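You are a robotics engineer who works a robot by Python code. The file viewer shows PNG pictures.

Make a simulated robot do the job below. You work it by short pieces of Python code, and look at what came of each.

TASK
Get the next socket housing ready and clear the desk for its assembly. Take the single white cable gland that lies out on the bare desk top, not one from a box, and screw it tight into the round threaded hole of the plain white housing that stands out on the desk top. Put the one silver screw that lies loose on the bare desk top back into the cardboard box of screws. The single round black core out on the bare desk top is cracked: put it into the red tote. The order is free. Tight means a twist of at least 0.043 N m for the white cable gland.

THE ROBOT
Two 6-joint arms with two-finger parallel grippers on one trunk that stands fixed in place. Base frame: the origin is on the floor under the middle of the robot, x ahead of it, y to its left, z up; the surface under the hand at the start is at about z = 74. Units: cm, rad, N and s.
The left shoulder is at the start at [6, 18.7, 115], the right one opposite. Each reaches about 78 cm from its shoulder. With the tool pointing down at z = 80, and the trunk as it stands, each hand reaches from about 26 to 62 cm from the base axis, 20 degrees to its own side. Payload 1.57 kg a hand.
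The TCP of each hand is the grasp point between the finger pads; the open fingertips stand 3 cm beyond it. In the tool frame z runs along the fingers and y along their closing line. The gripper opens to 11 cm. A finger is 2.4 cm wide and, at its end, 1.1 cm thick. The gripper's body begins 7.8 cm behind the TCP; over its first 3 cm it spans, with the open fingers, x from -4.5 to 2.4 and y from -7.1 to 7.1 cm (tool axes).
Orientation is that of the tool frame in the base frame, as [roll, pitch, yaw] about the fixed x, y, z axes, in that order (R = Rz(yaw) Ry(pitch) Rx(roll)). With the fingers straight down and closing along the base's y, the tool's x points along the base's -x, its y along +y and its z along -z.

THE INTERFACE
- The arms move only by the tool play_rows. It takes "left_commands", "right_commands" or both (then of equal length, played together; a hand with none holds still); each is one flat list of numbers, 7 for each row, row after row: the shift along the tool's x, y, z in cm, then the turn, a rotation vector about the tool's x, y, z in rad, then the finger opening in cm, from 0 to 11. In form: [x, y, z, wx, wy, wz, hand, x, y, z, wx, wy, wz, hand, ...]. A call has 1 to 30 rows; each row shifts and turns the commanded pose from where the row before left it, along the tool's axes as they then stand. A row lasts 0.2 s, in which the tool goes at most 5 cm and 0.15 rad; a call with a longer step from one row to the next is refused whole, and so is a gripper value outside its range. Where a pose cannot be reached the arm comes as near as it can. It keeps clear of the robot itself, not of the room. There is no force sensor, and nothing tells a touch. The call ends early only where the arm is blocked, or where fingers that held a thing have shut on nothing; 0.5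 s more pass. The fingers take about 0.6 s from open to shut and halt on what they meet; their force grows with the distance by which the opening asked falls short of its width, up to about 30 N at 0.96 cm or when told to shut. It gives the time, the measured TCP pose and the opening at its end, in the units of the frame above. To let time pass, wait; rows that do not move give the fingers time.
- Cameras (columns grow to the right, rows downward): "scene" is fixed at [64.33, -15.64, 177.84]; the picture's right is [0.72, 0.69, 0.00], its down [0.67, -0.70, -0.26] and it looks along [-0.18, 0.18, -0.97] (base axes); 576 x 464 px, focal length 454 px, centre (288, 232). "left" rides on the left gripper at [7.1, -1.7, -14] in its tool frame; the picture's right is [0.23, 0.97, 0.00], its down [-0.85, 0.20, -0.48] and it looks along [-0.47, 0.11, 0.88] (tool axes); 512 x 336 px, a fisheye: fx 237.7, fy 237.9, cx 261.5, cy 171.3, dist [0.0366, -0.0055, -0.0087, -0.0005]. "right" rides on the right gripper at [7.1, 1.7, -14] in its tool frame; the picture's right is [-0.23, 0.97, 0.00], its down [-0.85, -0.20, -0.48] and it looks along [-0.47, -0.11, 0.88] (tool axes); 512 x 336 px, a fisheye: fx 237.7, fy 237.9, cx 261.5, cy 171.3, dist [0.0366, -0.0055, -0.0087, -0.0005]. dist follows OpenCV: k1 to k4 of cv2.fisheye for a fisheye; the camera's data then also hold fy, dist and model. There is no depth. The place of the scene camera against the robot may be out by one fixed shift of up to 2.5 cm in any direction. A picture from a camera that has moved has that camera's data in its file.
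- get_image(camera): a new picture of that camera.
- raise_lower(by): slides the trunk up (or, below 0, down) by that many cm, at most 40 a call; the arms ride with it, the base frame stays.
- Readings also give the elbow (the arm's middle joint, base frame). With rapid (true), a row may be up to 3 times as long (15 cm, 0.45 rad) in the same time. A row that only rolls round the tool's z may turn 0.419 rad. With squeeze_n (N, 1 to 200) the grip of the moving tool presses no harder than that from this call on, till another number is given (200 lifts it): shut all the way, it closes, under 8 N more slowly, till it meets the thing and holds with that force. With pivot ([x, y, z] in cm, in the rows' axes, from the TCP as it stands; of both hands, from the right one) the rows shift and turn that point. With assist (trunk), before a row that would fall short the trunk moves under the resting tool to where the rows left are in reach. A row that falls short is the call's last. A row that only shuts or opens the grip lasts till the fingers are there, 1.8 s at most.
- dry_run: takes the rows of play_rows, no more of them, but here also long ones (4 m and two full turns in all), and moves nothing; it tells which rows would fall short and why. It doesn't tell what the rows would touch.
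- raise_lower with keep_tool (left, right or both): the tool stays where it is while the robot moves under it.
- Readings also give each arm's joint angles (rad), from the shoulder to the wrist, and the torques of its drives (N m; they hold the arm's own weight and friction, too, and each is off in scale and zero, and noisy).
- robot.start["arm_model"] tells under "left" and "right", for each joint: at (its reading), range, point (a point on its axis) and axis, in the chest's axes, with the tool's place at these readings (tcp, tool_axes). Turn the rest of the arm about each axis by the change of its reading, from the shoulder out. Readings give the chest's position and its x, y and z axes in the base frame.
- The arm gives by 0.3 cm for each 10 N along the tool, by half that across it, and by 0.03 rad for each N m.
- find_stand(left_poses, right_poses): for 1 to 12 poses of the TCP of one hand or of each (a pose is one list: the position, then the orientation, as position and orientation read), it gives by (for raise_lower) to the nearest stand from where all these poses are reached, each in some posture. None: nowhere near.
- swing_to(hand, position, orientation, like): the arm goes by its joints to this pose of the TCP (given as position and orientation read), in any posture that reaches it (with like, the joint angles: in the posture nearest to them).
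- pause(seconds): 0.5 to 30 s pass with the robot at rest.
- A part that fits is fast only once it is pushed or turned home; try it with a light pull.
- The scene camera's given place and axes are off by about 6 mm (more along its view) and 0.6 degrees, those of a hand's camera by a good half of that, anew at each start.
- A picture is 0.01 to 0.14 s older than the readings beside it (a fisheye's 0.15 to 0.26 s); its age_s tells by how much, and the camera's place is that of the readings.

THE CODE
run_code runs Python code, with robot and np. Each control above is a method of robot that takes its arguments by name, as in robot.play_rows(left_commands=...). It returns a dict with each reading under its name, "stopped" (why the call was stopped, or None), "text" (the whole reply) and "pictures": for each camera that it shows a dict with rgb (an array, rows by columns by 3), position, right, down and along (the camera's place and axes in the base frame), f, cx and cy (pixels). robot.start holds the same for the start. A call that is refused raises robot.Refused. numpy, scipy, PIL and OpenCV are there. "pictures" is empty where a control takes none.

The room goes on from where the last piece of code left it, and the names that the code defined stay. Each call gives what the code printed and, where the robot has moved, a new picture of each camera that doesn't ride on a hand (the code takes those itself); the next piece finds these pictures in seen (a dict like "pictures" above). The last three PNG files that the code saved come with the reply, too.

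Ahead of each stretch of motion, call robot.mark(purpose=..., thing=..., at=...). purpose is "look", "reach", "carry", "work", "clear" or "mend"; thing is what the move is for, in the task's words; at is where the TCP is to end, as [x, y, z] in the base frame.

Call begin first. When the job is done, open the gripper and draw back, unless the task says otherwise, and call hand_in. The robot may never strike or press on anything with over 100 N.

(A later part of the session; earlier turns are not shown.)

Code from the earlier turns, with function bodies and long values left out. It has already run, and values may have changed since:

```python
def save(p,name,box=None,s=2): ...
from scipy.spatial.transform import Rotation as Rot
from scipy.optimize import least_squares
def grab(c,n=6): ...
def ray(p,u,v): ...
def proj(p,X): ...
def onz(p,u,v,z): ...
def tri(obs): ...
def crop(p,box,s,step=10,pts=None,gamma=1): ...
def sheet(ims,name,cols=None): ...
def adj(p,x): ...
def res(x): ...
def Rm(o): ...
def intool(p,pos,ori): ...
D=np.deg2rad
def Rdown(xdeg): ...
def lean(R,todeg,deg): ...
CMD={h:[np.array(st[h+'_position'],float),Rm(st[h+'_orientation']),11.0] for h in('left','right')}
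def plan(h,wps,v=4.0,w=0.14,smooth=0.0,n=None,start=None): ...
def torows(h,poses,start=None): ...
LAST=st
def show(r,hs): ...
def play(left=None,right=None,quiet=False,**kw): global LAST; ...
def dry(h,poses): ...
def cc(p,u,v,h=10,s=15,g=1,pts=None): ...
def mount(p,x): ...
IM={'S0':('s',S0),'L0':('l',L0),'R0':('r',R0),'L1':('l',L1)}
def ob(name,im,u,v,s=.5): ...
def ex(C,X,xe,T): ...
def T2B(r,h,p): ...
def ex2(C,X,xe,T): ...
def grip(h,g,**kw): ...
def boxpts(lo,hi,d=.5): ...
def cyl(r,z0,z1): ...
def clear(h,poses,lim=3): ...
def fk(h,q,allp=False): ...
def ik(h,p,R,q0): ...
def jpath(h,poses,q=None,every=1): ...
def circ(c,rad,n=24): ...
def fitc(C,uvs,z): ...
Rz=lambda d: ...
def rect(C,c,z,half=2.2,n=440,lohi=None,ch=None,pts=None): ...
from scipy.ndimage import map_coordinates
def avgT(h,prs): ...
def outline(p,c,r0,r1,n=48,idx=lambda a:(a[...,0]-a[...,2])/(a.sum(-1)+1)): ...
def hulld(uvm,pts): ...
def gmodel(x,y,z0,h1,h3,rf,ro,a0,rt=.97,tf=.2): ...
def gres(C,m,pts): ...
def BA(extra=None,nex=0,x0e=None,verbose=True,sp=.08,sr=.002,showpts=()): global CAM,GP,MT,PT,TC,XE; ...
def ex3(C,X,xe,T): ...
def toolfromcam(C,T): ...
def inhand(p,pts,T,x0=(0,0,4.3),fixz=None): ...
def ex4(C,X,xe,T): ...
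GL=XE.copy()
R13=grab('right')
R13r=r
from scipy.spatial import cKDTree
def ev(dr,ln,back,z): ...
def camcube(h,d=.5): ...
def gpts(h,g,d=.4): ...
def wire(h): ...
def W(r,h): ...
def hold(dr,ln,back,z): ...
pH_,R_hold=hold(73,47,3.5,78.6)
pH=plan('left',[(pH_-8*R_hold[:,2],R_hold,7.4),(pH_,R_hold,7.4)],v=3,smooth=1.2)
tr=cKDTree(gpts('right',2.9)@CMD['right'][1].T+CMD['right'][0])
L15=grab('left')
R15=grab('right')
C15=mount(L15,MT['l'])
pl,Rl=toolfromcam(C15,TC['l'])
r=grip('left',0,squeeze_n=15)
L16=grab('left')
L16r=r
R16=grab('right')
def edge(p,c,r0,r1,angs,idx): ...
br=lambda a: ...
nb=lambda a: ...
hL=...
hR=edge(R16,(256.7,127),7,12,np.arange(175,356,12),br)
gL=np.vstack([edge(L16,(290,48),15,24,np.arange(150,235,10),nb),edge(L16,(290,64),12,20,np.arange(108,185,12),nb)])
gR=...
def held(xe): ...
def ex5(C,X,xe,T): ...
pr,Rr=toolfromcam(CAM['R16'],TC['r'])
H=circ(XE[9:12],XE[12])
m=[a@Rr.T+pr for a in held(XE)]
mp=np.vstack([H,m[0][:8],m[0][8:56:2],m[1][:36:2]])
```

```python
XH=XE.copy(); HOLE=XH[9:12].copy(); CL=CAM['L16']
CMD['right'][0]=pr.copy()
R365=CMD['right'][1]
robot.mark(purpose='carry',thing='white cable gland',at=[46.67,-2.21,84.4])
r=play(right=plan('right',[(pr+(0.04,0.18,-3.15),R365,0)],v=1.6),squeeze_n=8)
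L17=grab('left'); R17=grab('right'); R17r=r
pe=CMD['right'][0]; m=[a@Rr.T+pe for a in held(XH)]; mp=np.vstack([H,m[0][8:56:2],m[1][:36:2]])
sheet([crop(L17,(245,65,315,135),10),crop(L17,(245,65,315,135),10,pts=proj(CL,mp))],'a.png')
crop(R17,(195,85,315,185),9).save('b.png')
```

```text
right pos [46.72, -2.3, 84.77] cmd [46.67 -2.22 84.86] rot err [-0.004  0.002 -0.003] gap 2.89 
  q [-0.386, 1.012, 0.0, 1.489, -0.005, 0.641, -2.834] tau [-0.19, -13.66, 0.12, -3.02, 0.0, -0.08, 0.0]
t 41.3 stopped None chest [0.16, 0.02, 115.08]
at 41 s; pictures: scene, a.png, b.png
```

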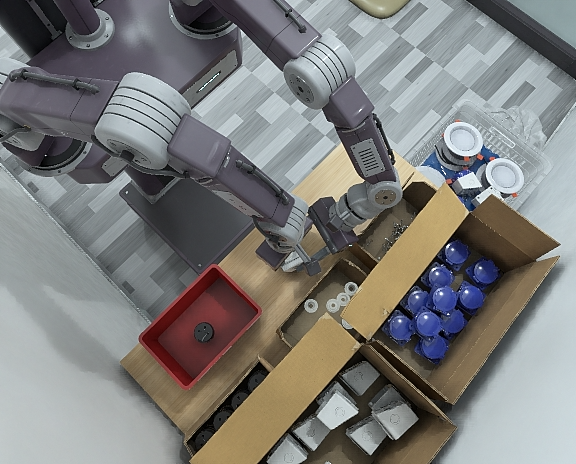

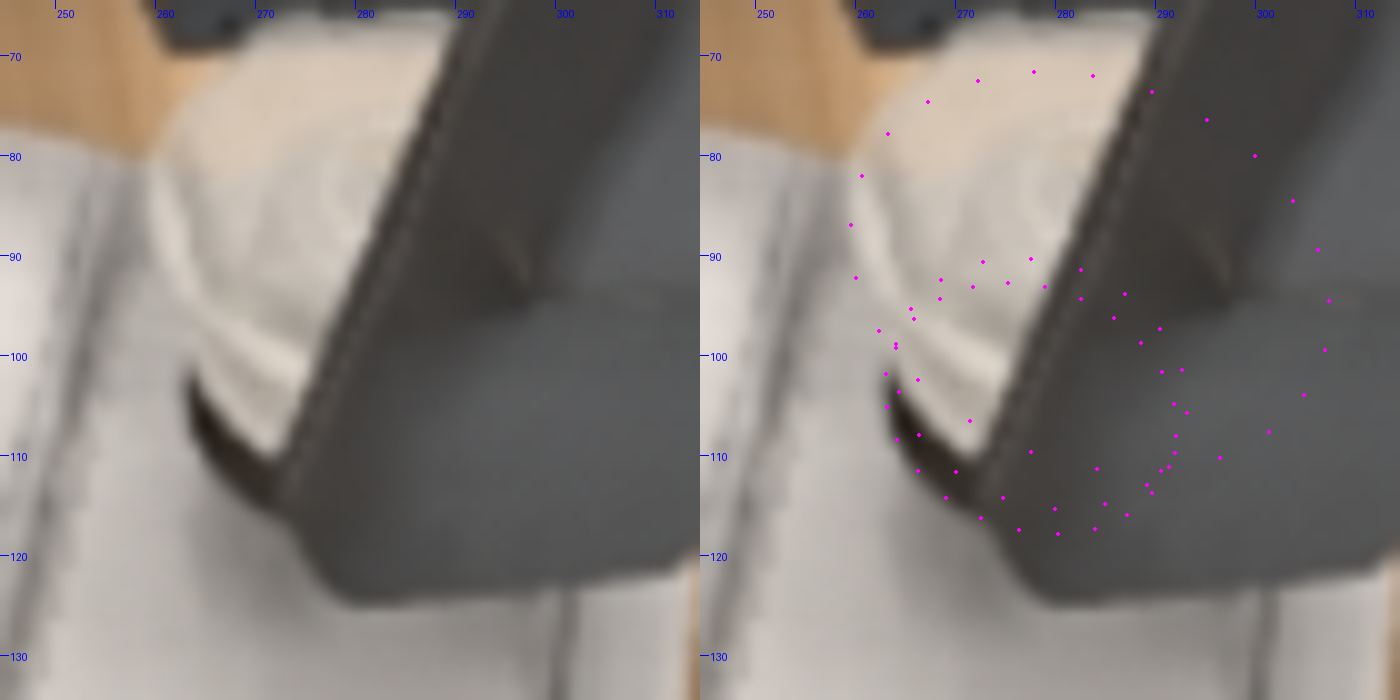

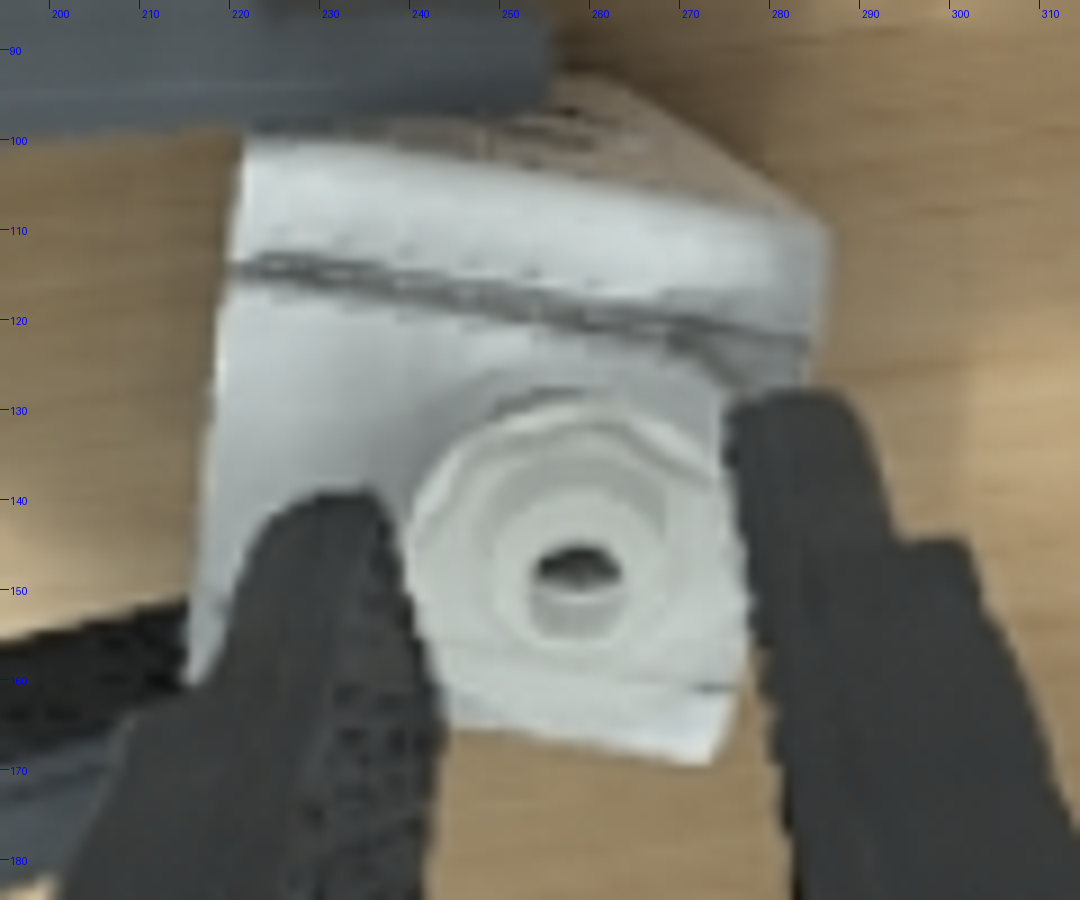

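```python
from scipy.ndimage import gaussian_filter
def camat(p,R,T):
    q=dict(T); q['position']=p+R@T['position']
    for a in('right','down','along'): q[a]=R@T[a]
    return q
def samp(I,uv): return map_coordinates(I,[uv[:,1],uv[:,0]],order=1)
def gray(p,s=.7): return gaussian_filter(p['rgb'][...,2].astype(float),s)
e1=np.array([np.cos(D(72)),np.sin(D(72)),0]); e2=np.array([e1[1],-e1[0],0])
Xs=np.array([HOLE+a*e1+b*e2+(0,0,0 if abs(b)<1.7 else -.35) for a in np.arange(-2.6,4,.08) for b in np.arange(-1,2.4,.08) if (b>1.45 or a>2.8)])
I0=samp(gray(R16),proj(CAM['R16'],Xs)); G17=gray(R17)
for z in(84.76,84.86):
    f=lambda x:samp(G17,proj(camat(np.array([pe[0]+x[0],pe[1]+x[1],z]),Rr,TC['r']),Xs))*x[2]+x[3]-I0
    s=least_squares(f,[0,0,1,0],loss='soft_l1',f_scale=8,diff_step=None,x_scale=[.1,.1,.1,10]); print(z,s.x.round(3))
# track the right fingers in the left camera
def fingpts(g): return np.array([(1.2,-g/2-1.1,2.9),(1.2,g/2,2.9)])
print(proj(CL,fingpts(2.89)@Rr.T+pr),proj(CL,fingpts(2.89)@Rr.T+pe))
sheet([crop(L16,(260,20,350,110),8,pts=proj(CL,fingpts(2.89)@Rr.T+pr)),crop(L17,(245,50,335,140),8,pts=proj(CL,fingpts(2.89)@Rr.T+pe))],'a.png')
print(fk('right',L16r['right_joint angles'])[0],fk('right',R17r['right_joint angles'])[0])
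print(robot.dry_run(right_commands=[0,0,0,0,0,0,0]).keys())
```

```text
84.76 [-0.044 -0.156  1.11  -3.193]
84.86 [-0.02  -0.176  1.113 -3.704]
[[292.8257441   92.09979152]
 [271.34397763  31.95194296]] [[276.3231091  128.17846089]
 [260.7154722   72.24056863]]
[46.42437217 -2.46599529 88.18319877] [46.39220406 -2.37889077 84.9451219 ]
dict_keys(['stopped', 'text', 'every row is in reach', 'pictures'])
at 41 s; pictures: scene, a.png
```

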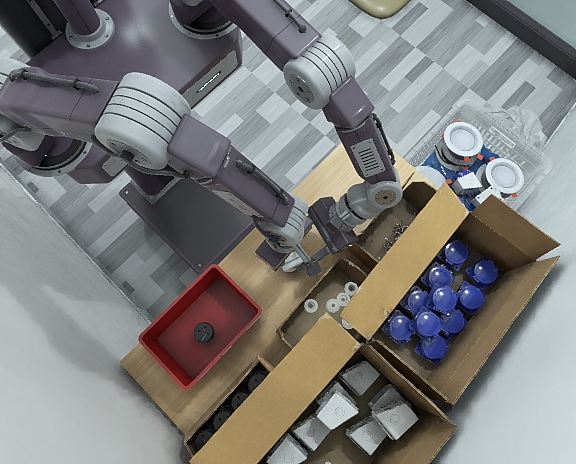

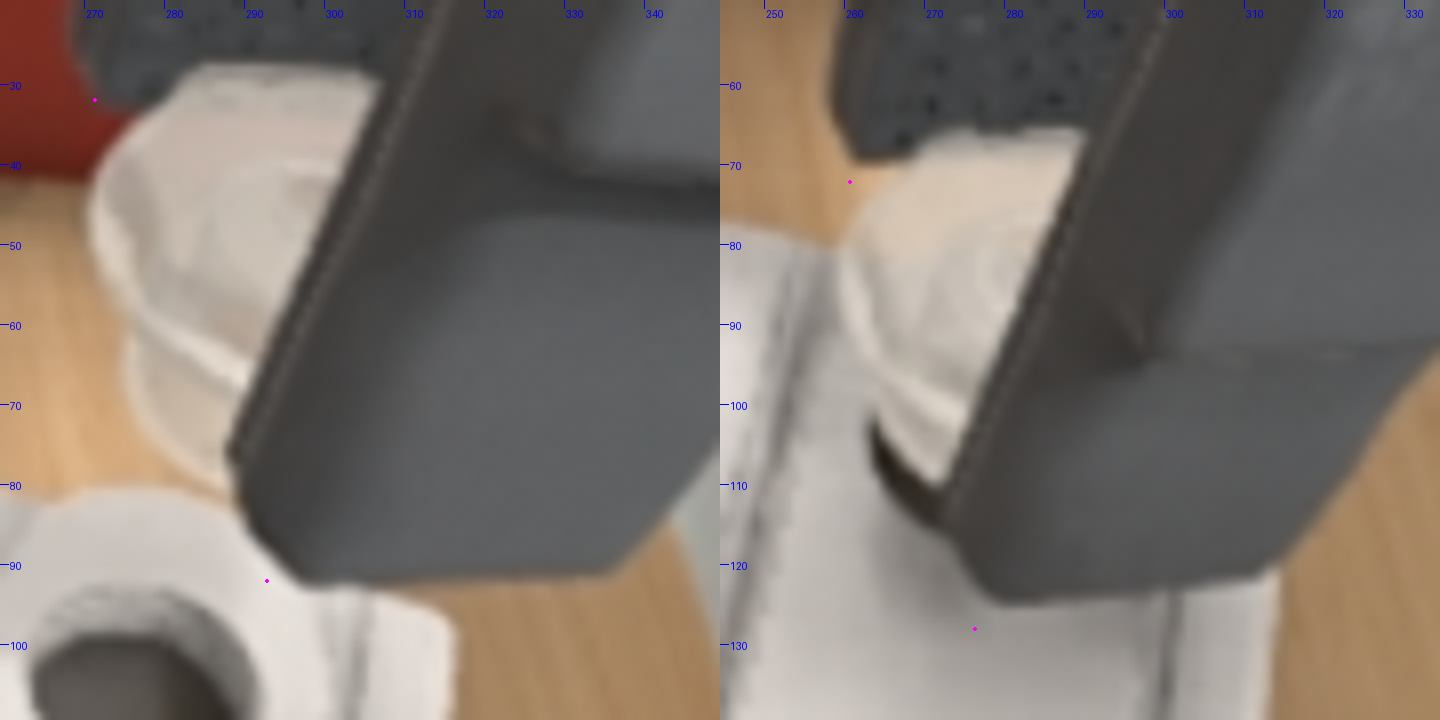

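```python
CMD['right'][0]=pe+np.array([-.03,-.17,-.04]); p0=CMD['right'][0]
r=play(right=[[p0+(.03,.17,-.1),R365,0],[p0+(.03,.17,-.28),R365,0],[p0+(.03,.17,-.48),R365,0]]); show(r,['left'])
L18=grab('left'); R18=grab('right'); R18r=r
G18=gray(R18)
for z in(84.35,84.5):
    f=lambda x:samp(G18,proj(camat(np.array([pe[0]+x[0],pe[1]+x[1],z]),Rr,TC['r']),Xs))*x[2]+x[3]-I0
    s=least_squares(f,[0,0,1,0],loss='soft_l1',f_scale=8,x_scale=[.1,.1,.1,10]); print(z,s.x.round(3))
print(fk('right',r['right_joint angles'])[0])
sheet([crop(L17,(245,60,315,130),10),crop(L18,(245,60,315,130),10),crop(R17,(222,105,292,175),10),crop(R18,(222,105,292,175),10)],'a.png',2)
```

```text
right pos [46.59, -2.14, 84.25] cmd [46.67 -2.22 84.34] rot err [-0.002 -0.001 -0.004] gap 2.89 
  q [-0.389, 1.026, 0.0, 1.487, -0.005, 0.628, -2.831] tau [-0.03, -13.59, -0.07, -2.82, -0.01, -0.08, -0.04]
t 42.2 stopped None chest [0.15, 0.03, 115.08]
left pos [47.95, 1.22, 78.66] cmd [47.81  1.25 78.6 ] rot err [0.001 0.006 0.001] gap 5.79 
  q [-0.012, 1.525, 0.0, 0.946, 0.876, 1.154, 0.716] tau [-0.32, -12.58, -0.32, -2.98, 0.53, 0.93, -0.01]
t 42.2 stopped None chest [0.15, 0.03, 115.08]
84.35 [0.068 0.025 1.124 0.647]
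84.5 [ 0.106 -0.004  1.13  -0.154]
[46.31934236 -2.2656964  84.36888256]
at 42 s; pictures: scene, a.png
```

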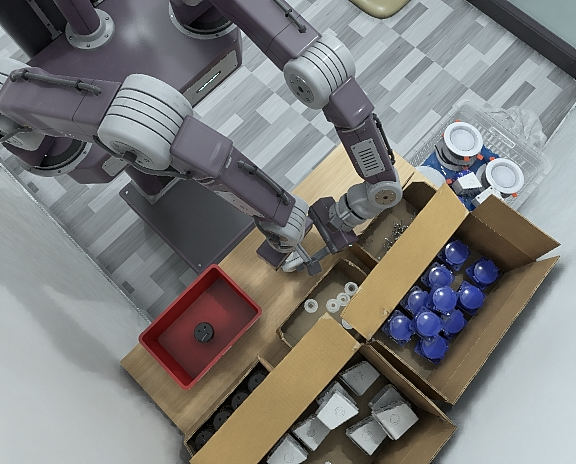

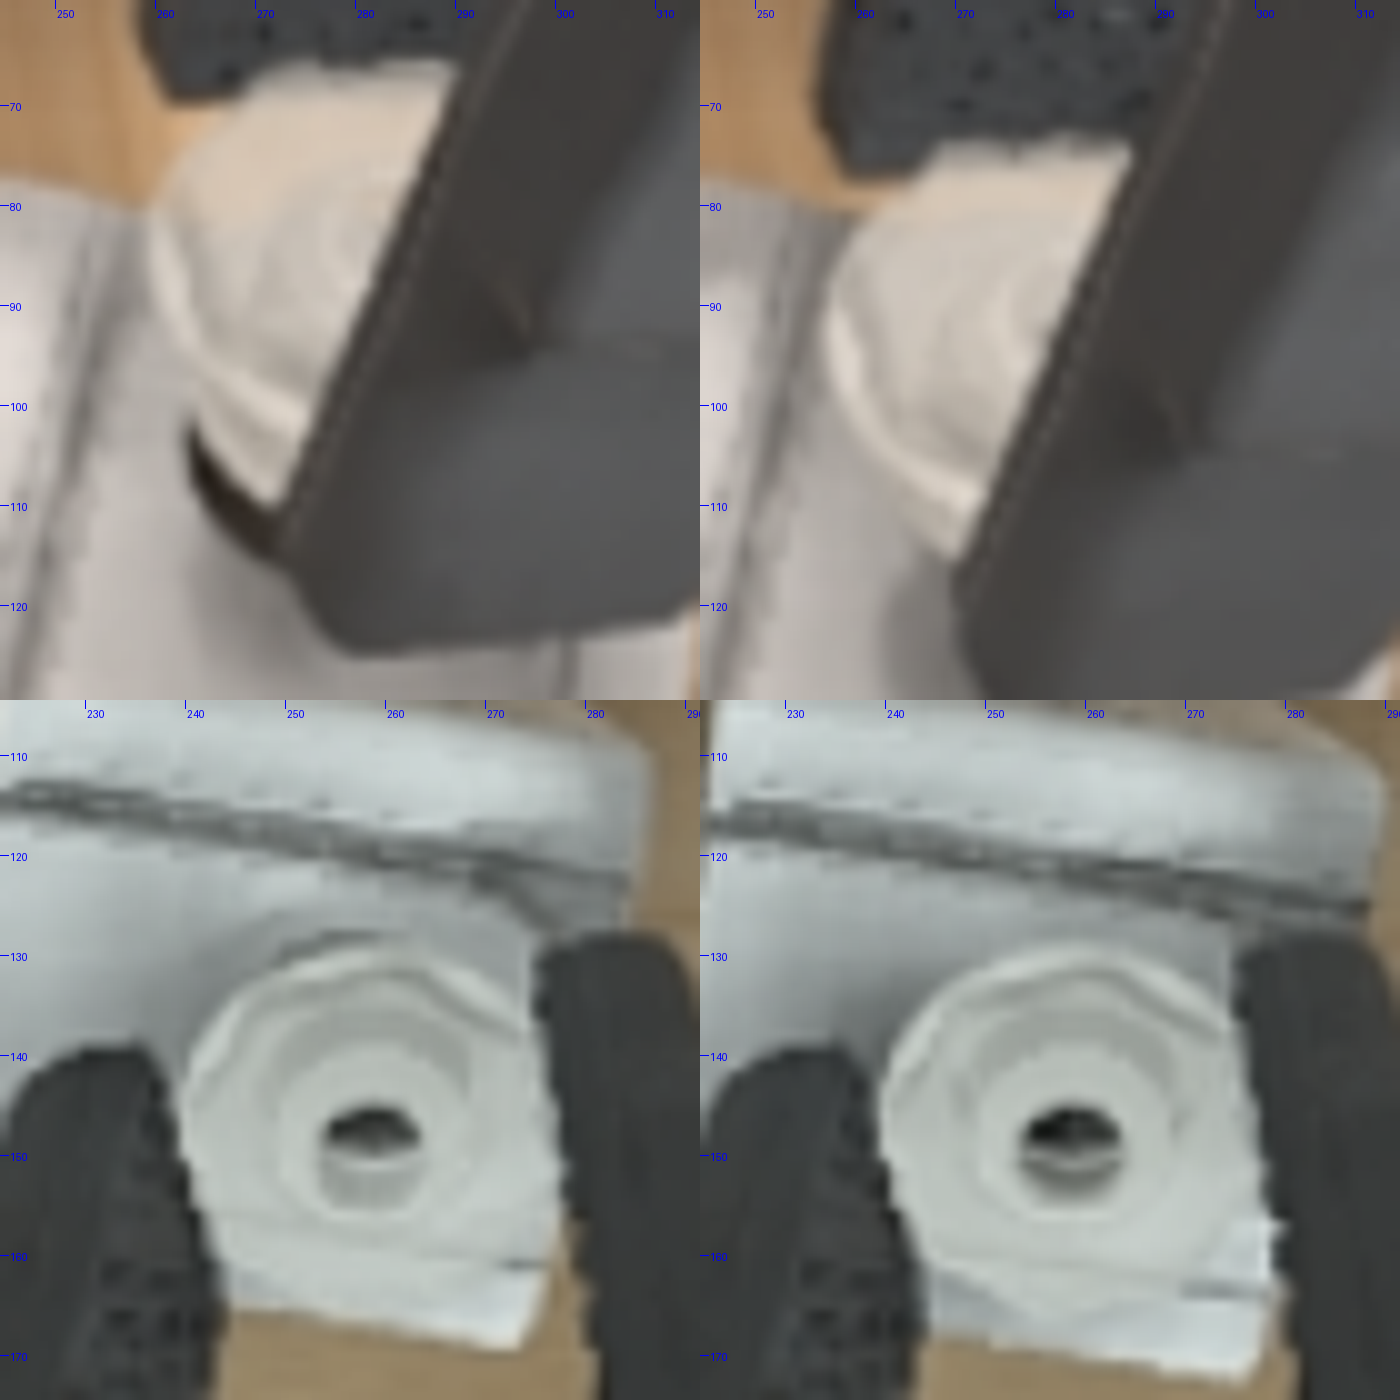

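```python
robot.mark(purpose='work',thing='white cable gland',at=[46.67,-2.22,84.05])
p0=CMD['right'][0]
r=play(right=[[p0+(0,0,-.14),R365,0],[p0+(0,0,-.28),R365,0]])
L19=grab('left'); R19=grab('right'); R19r=r
print(fk('right',r['right_joint angles'])[0])
sheet([crop(L18,(245,60,315,130),10),crop(L19,(245,60,315,130),10),crop(R18,(222,105,292,175),10),crop(R19,(222,105,292,175),10)],'a.png',2)
```

```text
right pos [46.58, -2.01, 83.95] cmd [46.67 -2.22 84.06] rot err [-0.002 -0.001 -0.004] gap 2.89 
  q [-0.391, 1.033, 0.0, 1.475, -0.005, 0.632, -2.827] tau [-0.6, -13.38, 0.03, -3.2, -0.05, -0.13, 0.03]
t 42.8 stopped None chest [0.16, 0.03, 115.08]
[46.47039041 -2.10947391 84.27311349]
at 43 s; pictures: scene, a.png
```

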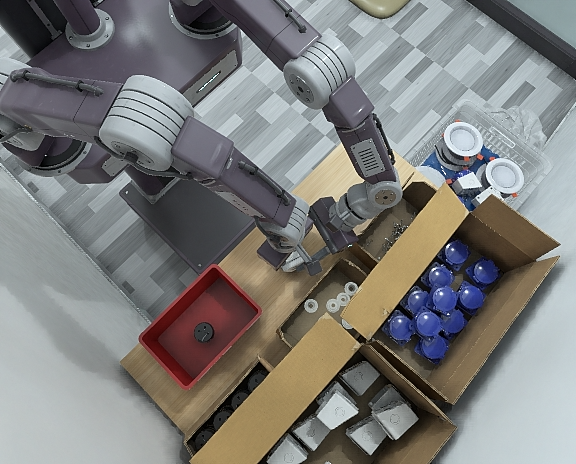

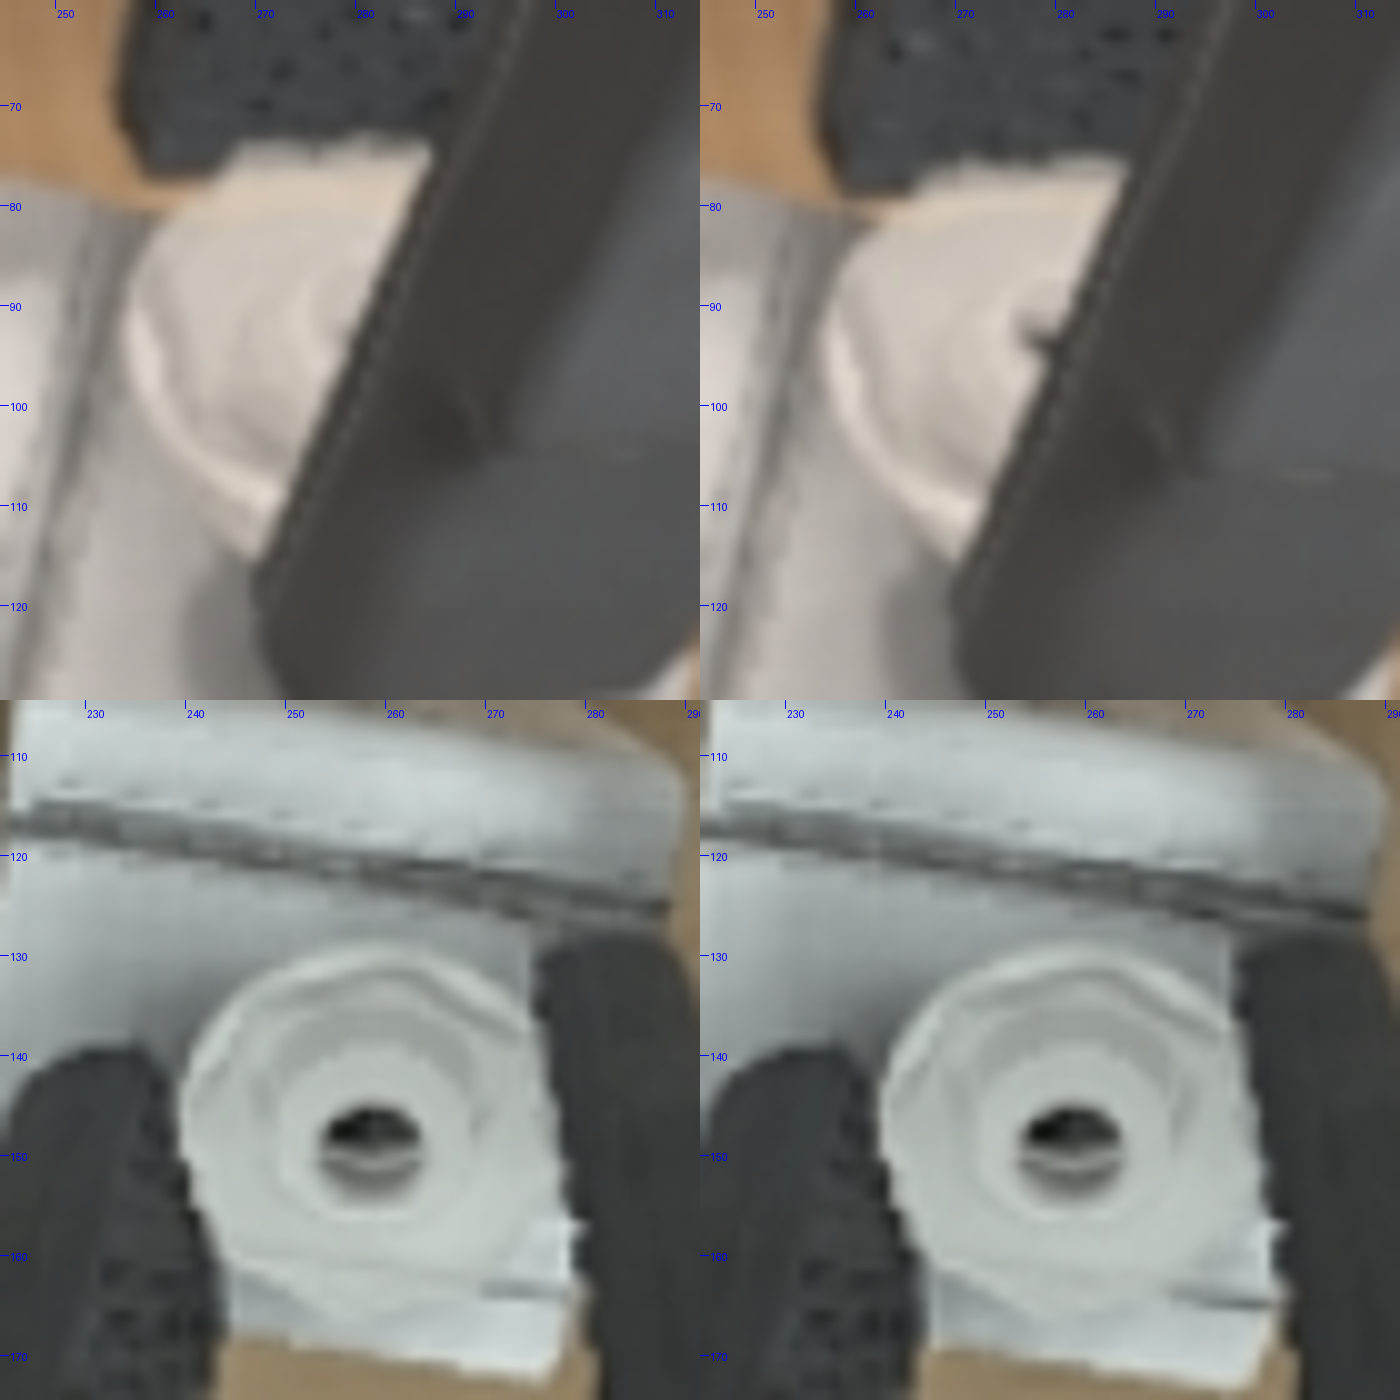

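```python
p0=CMD['right'][0]
robot.mark(purpose='work',thing='white cable gland',at=[46.67,-2.22,83.75])
r=play(right=[[p0+(0,-.02,-.15),R365,0],[p0+(0,-.04,-.3),R365,0]])
L20=grab('left'); R20=grab('right'); R20r=r
print(fk('right',r['right_joint angles'])[0])
def shift(a,b,box,x0=(0,0)):
    U,V=np.meshgrid(np.arange(box[0],box[2],.5),np.arange(box[1],box[3],.5)); uv=np.c_[U.ravel(),V.ravel()]; A=samp(gray(a),uv); B=gray(b)
    return least_squares(lambda x:samp(B,uv+x[:2])*x[2]+x[3]-A,[x0[0]+.1,x0[1]+.1,1,0],loss='soft_l1',f_scale=8).x[:2].round(2)
print('px per cm down',proj(CL,HOLE+(0,-1.45,1))-proj(CL,HOLE+(0,-1.45,2)))
print('gland',shift(L18,L19,(266,70,290,84)),shift(L19,L20,(266,70,290,86)),'housing',shift(L18,L19,(218,135,300,165)),shift(L19,L20,(218,140,300,165)))
sheet([crop(L19,(245,60,315,130),10),crop(L20,(245,60,315,130),10),crop(R19,(222,105,292,175),10),crop(R20,(222,105,292,175),10)],'a.png',2)
```

```text
right pos [46.56, -2.01, 83.81] cmd [46.67 -2.26 83.76] rot err [-0.001 -0.003 -0.004] gap 2.88 
  q [-0.391, 1.038, 0.0, 1.477, -0.007, 0.625, -2.826] tau [-1.97, -11.8, 0.03, -2.32, 0.38, -0.28, 0.03]
t 43.6 stopped None chest [0.11, 0.03, 115.09]
[46.4164777  -2.16165615 84.01923553]
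px per cm down [-3.64768115  9.78399493]
gland [-0.37  1.89] [-0.43  3.04] housing [-0.02  0.1 ] [-0.15  0.24]
at 44 s; pictures: scene, a.png
```

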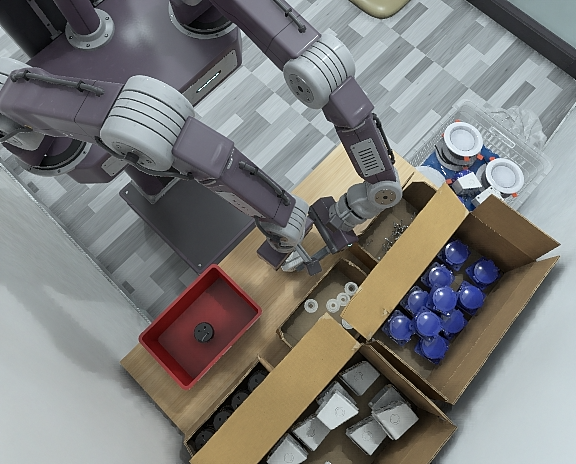

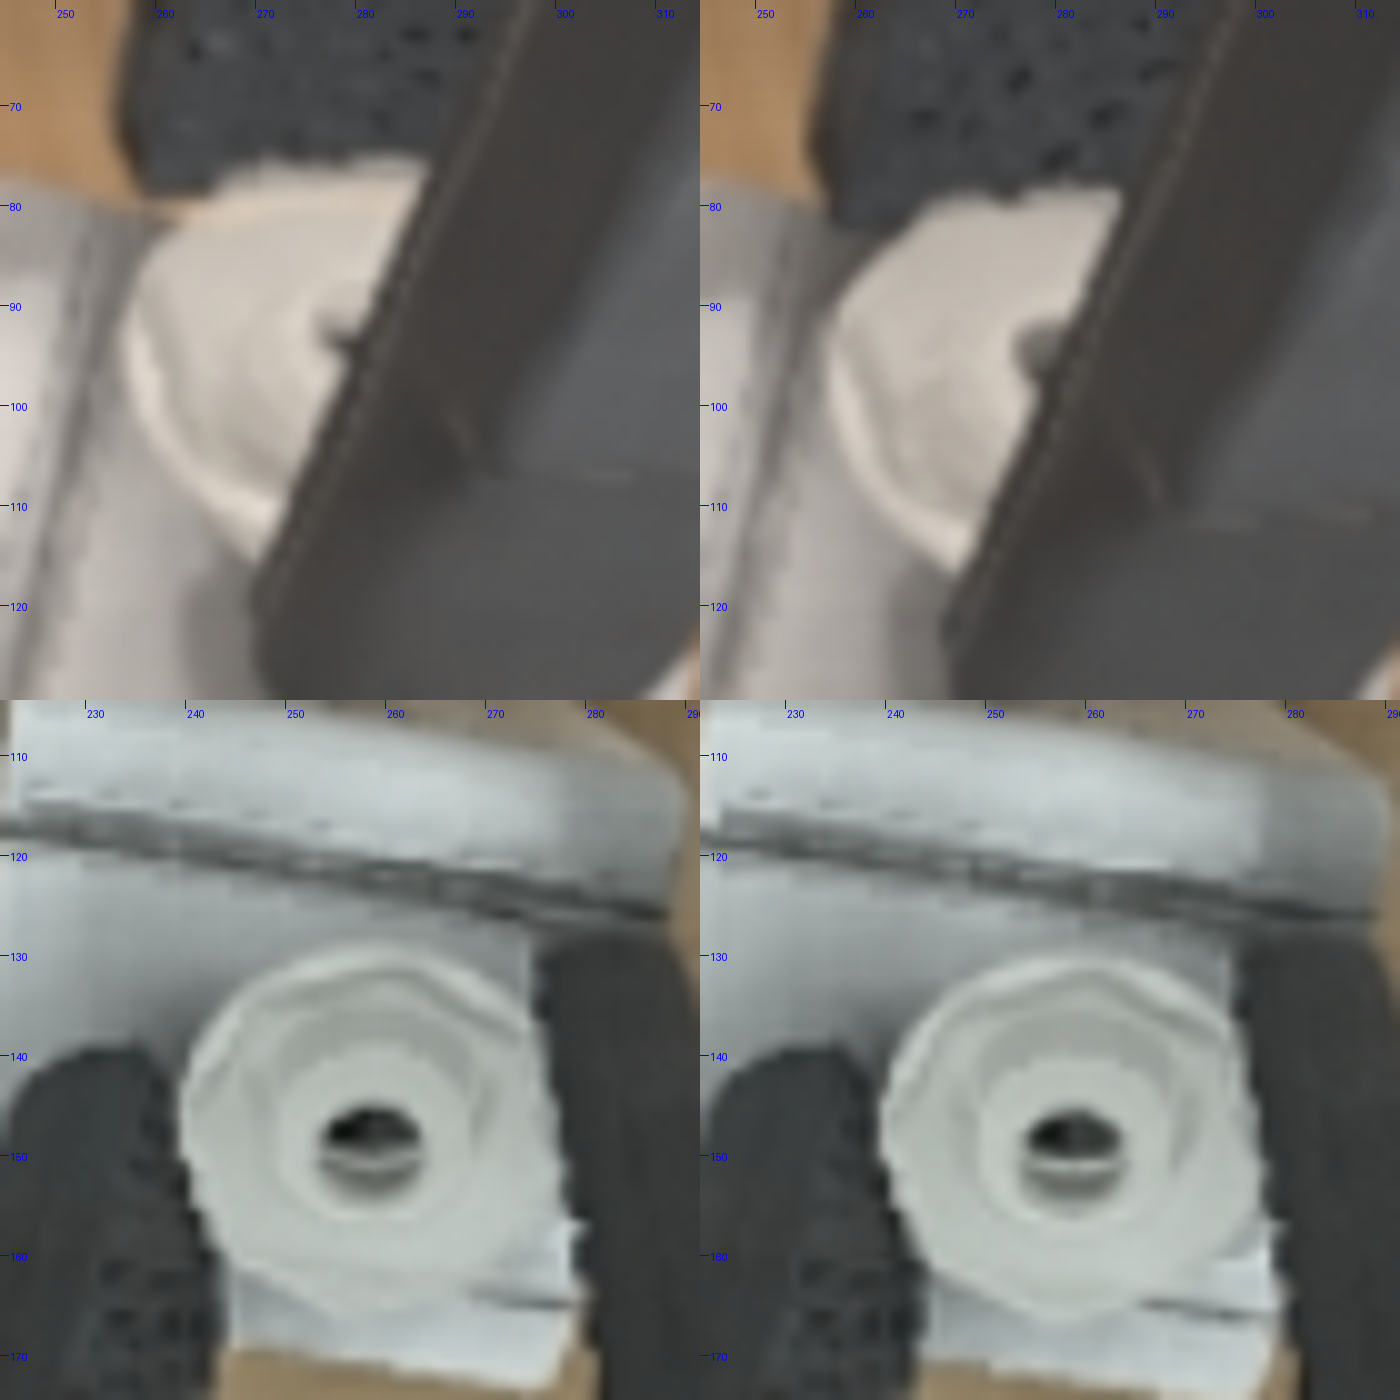

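```python
ANG=365.
def turn(deg,n,dz=0,dxy=(0,0),g=0,**kw):
    global ANG
    p0=CMD['right'][0].copy()
    ps=[[p0+np.array([dxy[0]*min(1,(i+1)/2),dxy[1]*min(1,(i+1)/2),dz*(i+1)/n]),Rdown(ANG-deg*(i+1)/n),g] for i in range(n)]
    r=play(right=ps,**kw); ANG-=deg
    print('ANG',ANG,'fk',fk('right',r['right_joint angles'])[0].round(2),'left tau',r['left_joint torques'],r['left_finger_gap']); return r
def look(name='a.png',prev=None):
    global Lc,Rc_
    Lp,Rp=prev or (Lc,Rc_); Lc=grab('left'); Rc_=grab('right')
    sheet([crop(Lp,(235,55,325,145),7.7),crop(Lc,(235,55,325,145),7.7),crop(Rp,(213,100,303,190),7.7),crop(Rc_,(213,100,303,190),7.7)],name,2); HIST.append((ANG,LAST,Lc,Rc_))
HIST=[]
robot.mark(purpose='work',thing='white cable gland (screw it in)',at=[46.69,-2.32,83.7])
r=turn(92,11,dz=-.05,dxy=(.02,-.07))
look(prev=(L20,R20))
```

```text
right pos [46.6, -2.06, 83.76] cmd [46.69 -2.33 83.71] rot err [ 0.002 -0.    -0.004] gap 2.88 
  q [-0.387, 1.04, 0.0, 1.475, 0.002, 0.625, -1.234] tau [-0.47, -11.52, 0.05, -2.45, -0.13, 0.26, 0.05]
t 46.4 stopped None chest [0.13, 0.02, 115.08]
ANG 273.0 fk [46.47 -2.2  83.97] left tau [-0.33, -13.25, -0.26, -3.09, 0.67, 0.65, 0.06] 5.79
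at 46 s; pictures: scene, a.png
```

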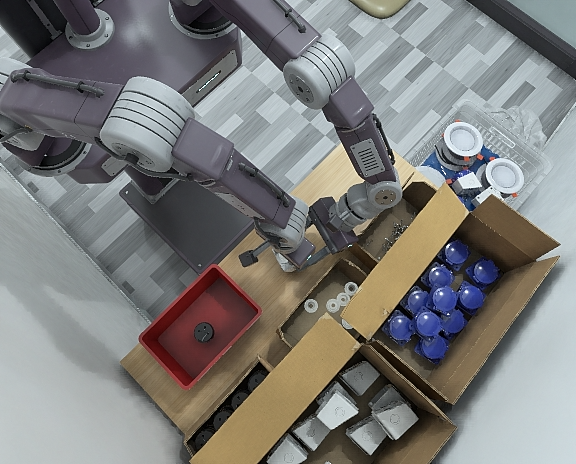

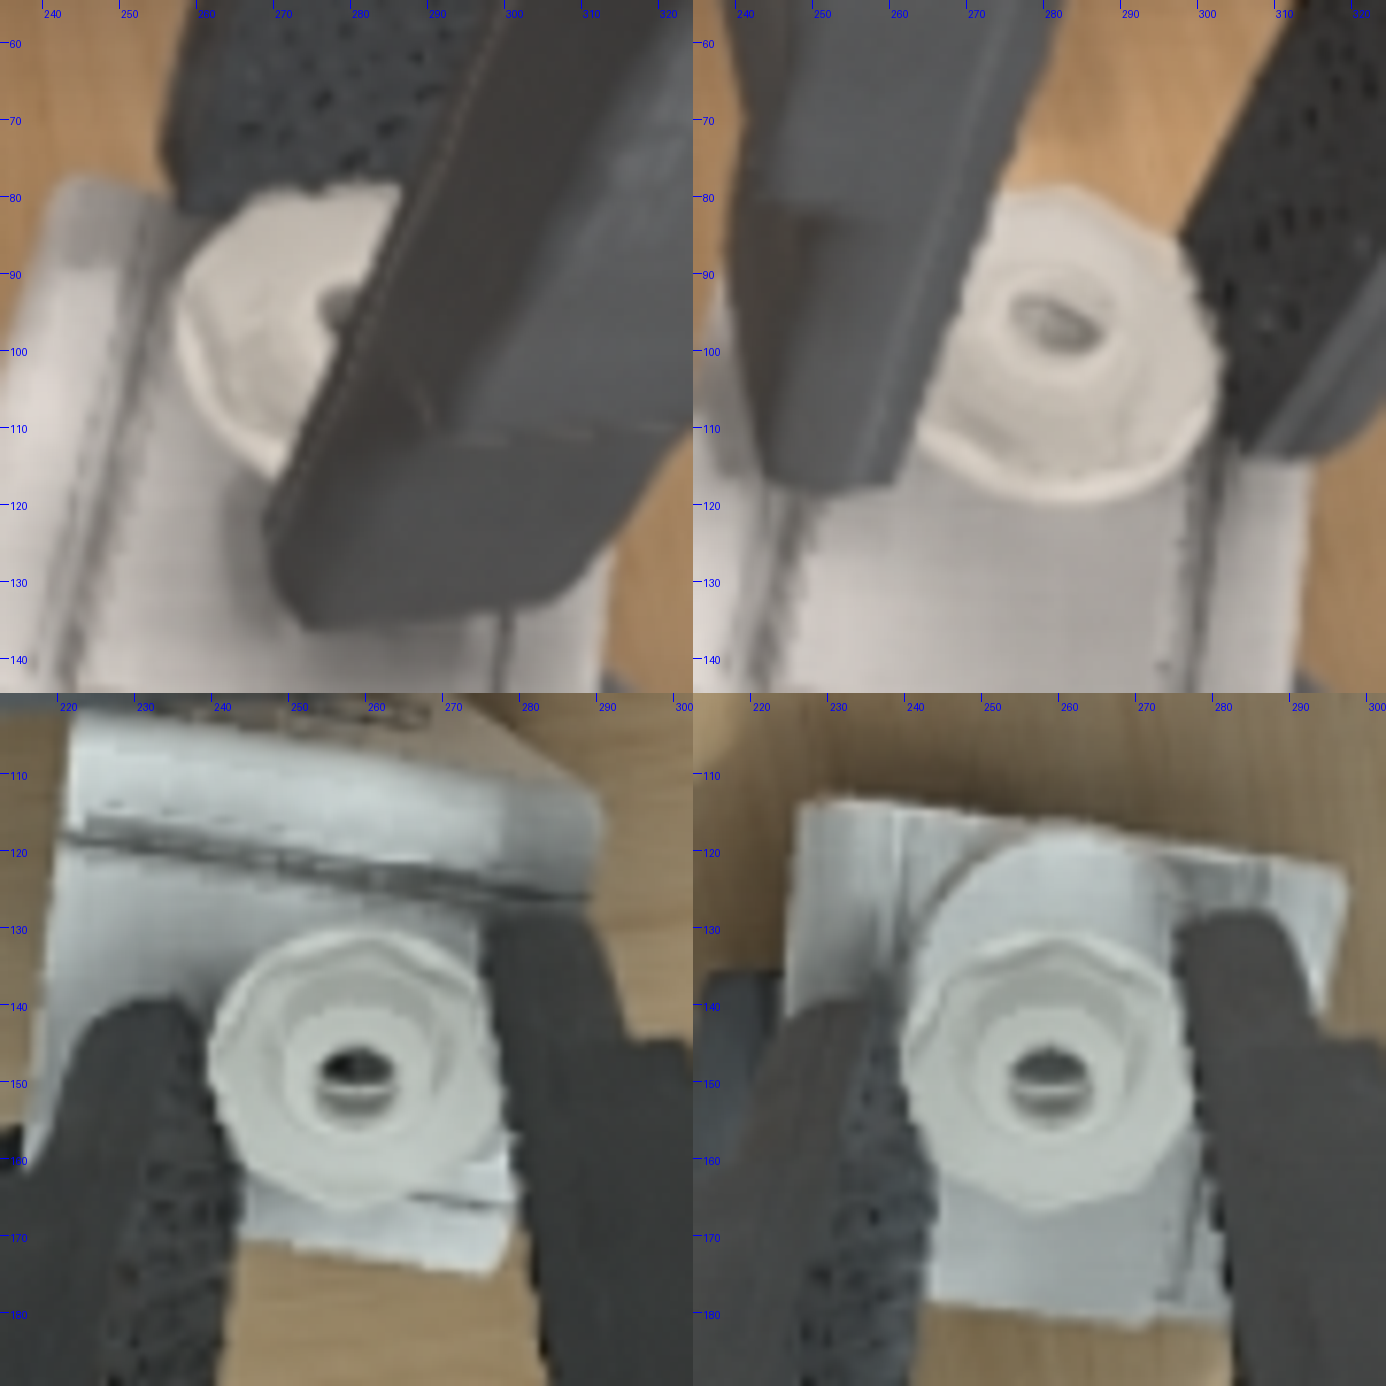

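```python
X=gpts('left',5.8)@R_hold.T+np.array([47.93,1.2,78.65]); th=cKDTree(X); Pr=gpts('right',3.9)
print({a:float(th.query(Pr@Rdown(a).T+(46.67,-2.2,83.3))[0].min().round(1)) for a in range(90,375,10)})
th2=cKDTree(X[X[:,2]>86]); print({a:float(th2.query(Pr@Rdown(a).T+(46.67,-2.2,83.3))[0].min().round(1)) for a in (90,95,100,105,135,180,315,360,370)})
r=turn(173,9,dz=-.07,rapid=True)
look()
```

```text
{90: 0.6, 100: 1.2, 110: 1.4, 120: 1.4, 130: 1.3, 140: 1.2, 150: 1.4, 160: 1.7, 170: 1.2, 180: 1.0, 190: 1.0, 200: 1.1, 210: 1.1, 220: 1.0, 230: 1.0, 240: 1.2, 250: 1.6, 260: 1.4, 270: 1.2, 280: 1.2, 290: 1.4, 300: 1.4, 310: 1.3, 320: 1.2, 330: 1.4, 340: 1.7, 350: 1.2, 360: 1.0, 370: 1.0}
{90: 0.6, 95: 1.3, 100: 2.0, 105: 2.7, 135: 1.6, 180: 1.6, 315: 1.6, 360: 1.6, 370: 2.1}
right pos [46.75, -2.14, 83.78] cmd [46.69 -2.33 83.64] rot err [-0.005 -0.004 -0.003] gap 2.85 
  q [-0.391, 1.042, 0.0, 1.475, -0.009, 0.623, 1.798] tau [-1.09, -12.22, 0.16, -2.16, 0.16, 0.21, -0.05]
t 48.7 stopped None chest [0.13, 0.03, 115.08]
ANG 100.0 fk [46.43 -2.19 83.88] left tau [-0.07, -12.88, -0.25, -3.26, 0.94, 0.64, 0.01] 5.79
at 49 s; pictures: scene, a.png
```

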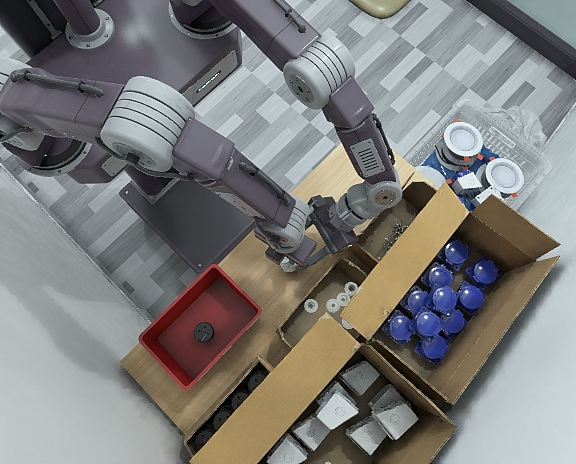

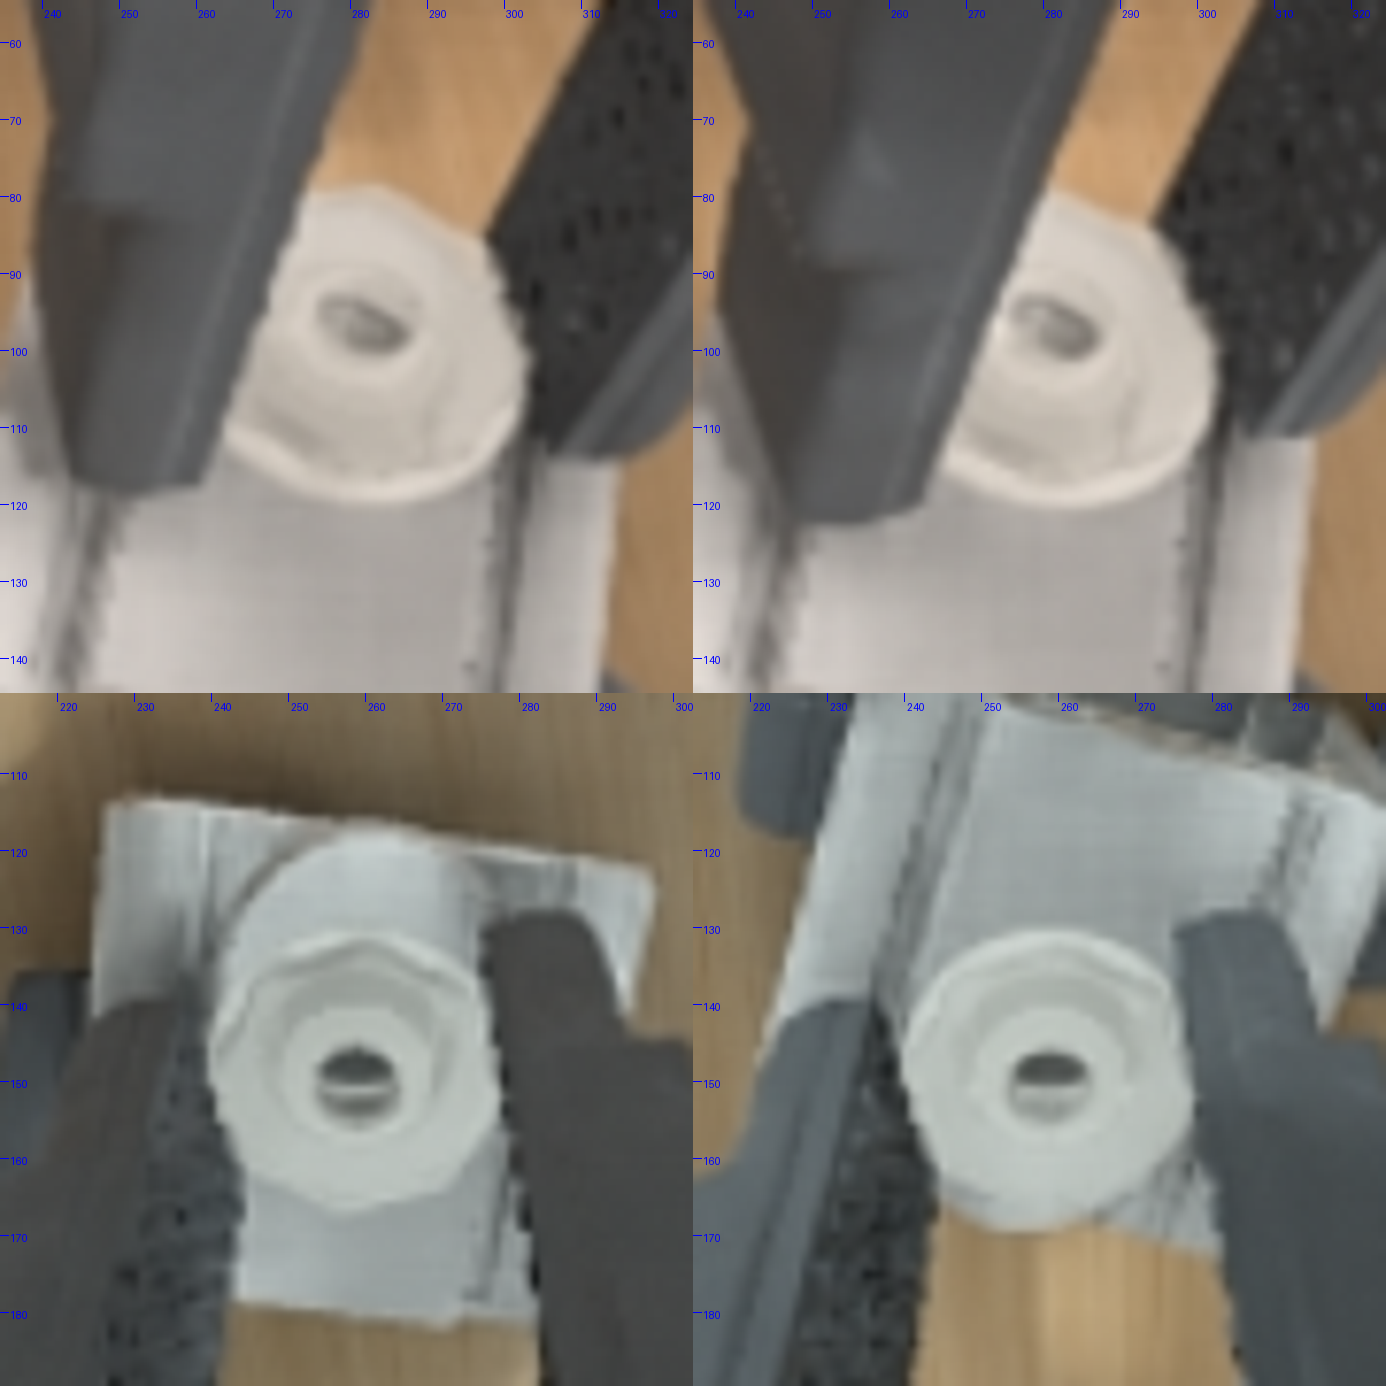

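```python
def flange(p):
    e=edge(p,(280,102),14,26,np.arange(60,125,6),lambda a:-a[...,0])
    hs=shift(L16,p,(222,140,300,165))
    s=least_squares(lambda x:hulld(proj(CL,circ(HOLE+(0,0,x[0]),1.51,64))+hs,e),[.4],loss='soft_l1',f_scale=.3)
    return round(float(s.x[0]),3),hs
print([flange(h[2]) for h in HIST])
def windback(dz=0,dxy=(0,0),to=370,g=3.9):
    global ANG
    p0=CMD['right'][0].copy(); n=int(np.ceil((to-ANG)/23.5))
    ps=[[p0,CMD['right'][1],g]]+[[p0+np.array([*dxy,dz])*min(1,(i+1)/3),Rdown(ANG+(to-ANG)*(i+1)/n),g] for i in range(n)]
    r=play(right=ps,rapid=True); ANG=to; print('fk',fk('right',r['right_joint angles'])[0].round(2)); return r
robot.mark(purpose='work',thing='white cable gland (wind the wrist back for the next stroke)',at=[46.69,-2.33,83.75])
r=windback(dz=.12)
look(); print(flange(Lc))
```

```text
[(0.658, array([-0.27,  0.17])), (0.602, array([-0.26,  0.23]))]
right pos [46.59, -1.97, 83.79] cmd [46.69 -2.33 83.76] rot err [-0.003  0.003  0.001] gap 3.97 
  q [-0.394, 1.04, 0.0, 1.478, -0.009, 0.625, -2.916] tau [-0.48, -13.3, -0.03, -3.03, 0.03, -0.04, -0.03]
t 51.9 stopped None chest [0.15, 0.03, 115.08]
fk [46.28 -2.11 83.91]
(0.627, array([-0.4 ,  0.29]))
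at 52 s; pictures: scene, a.png
```

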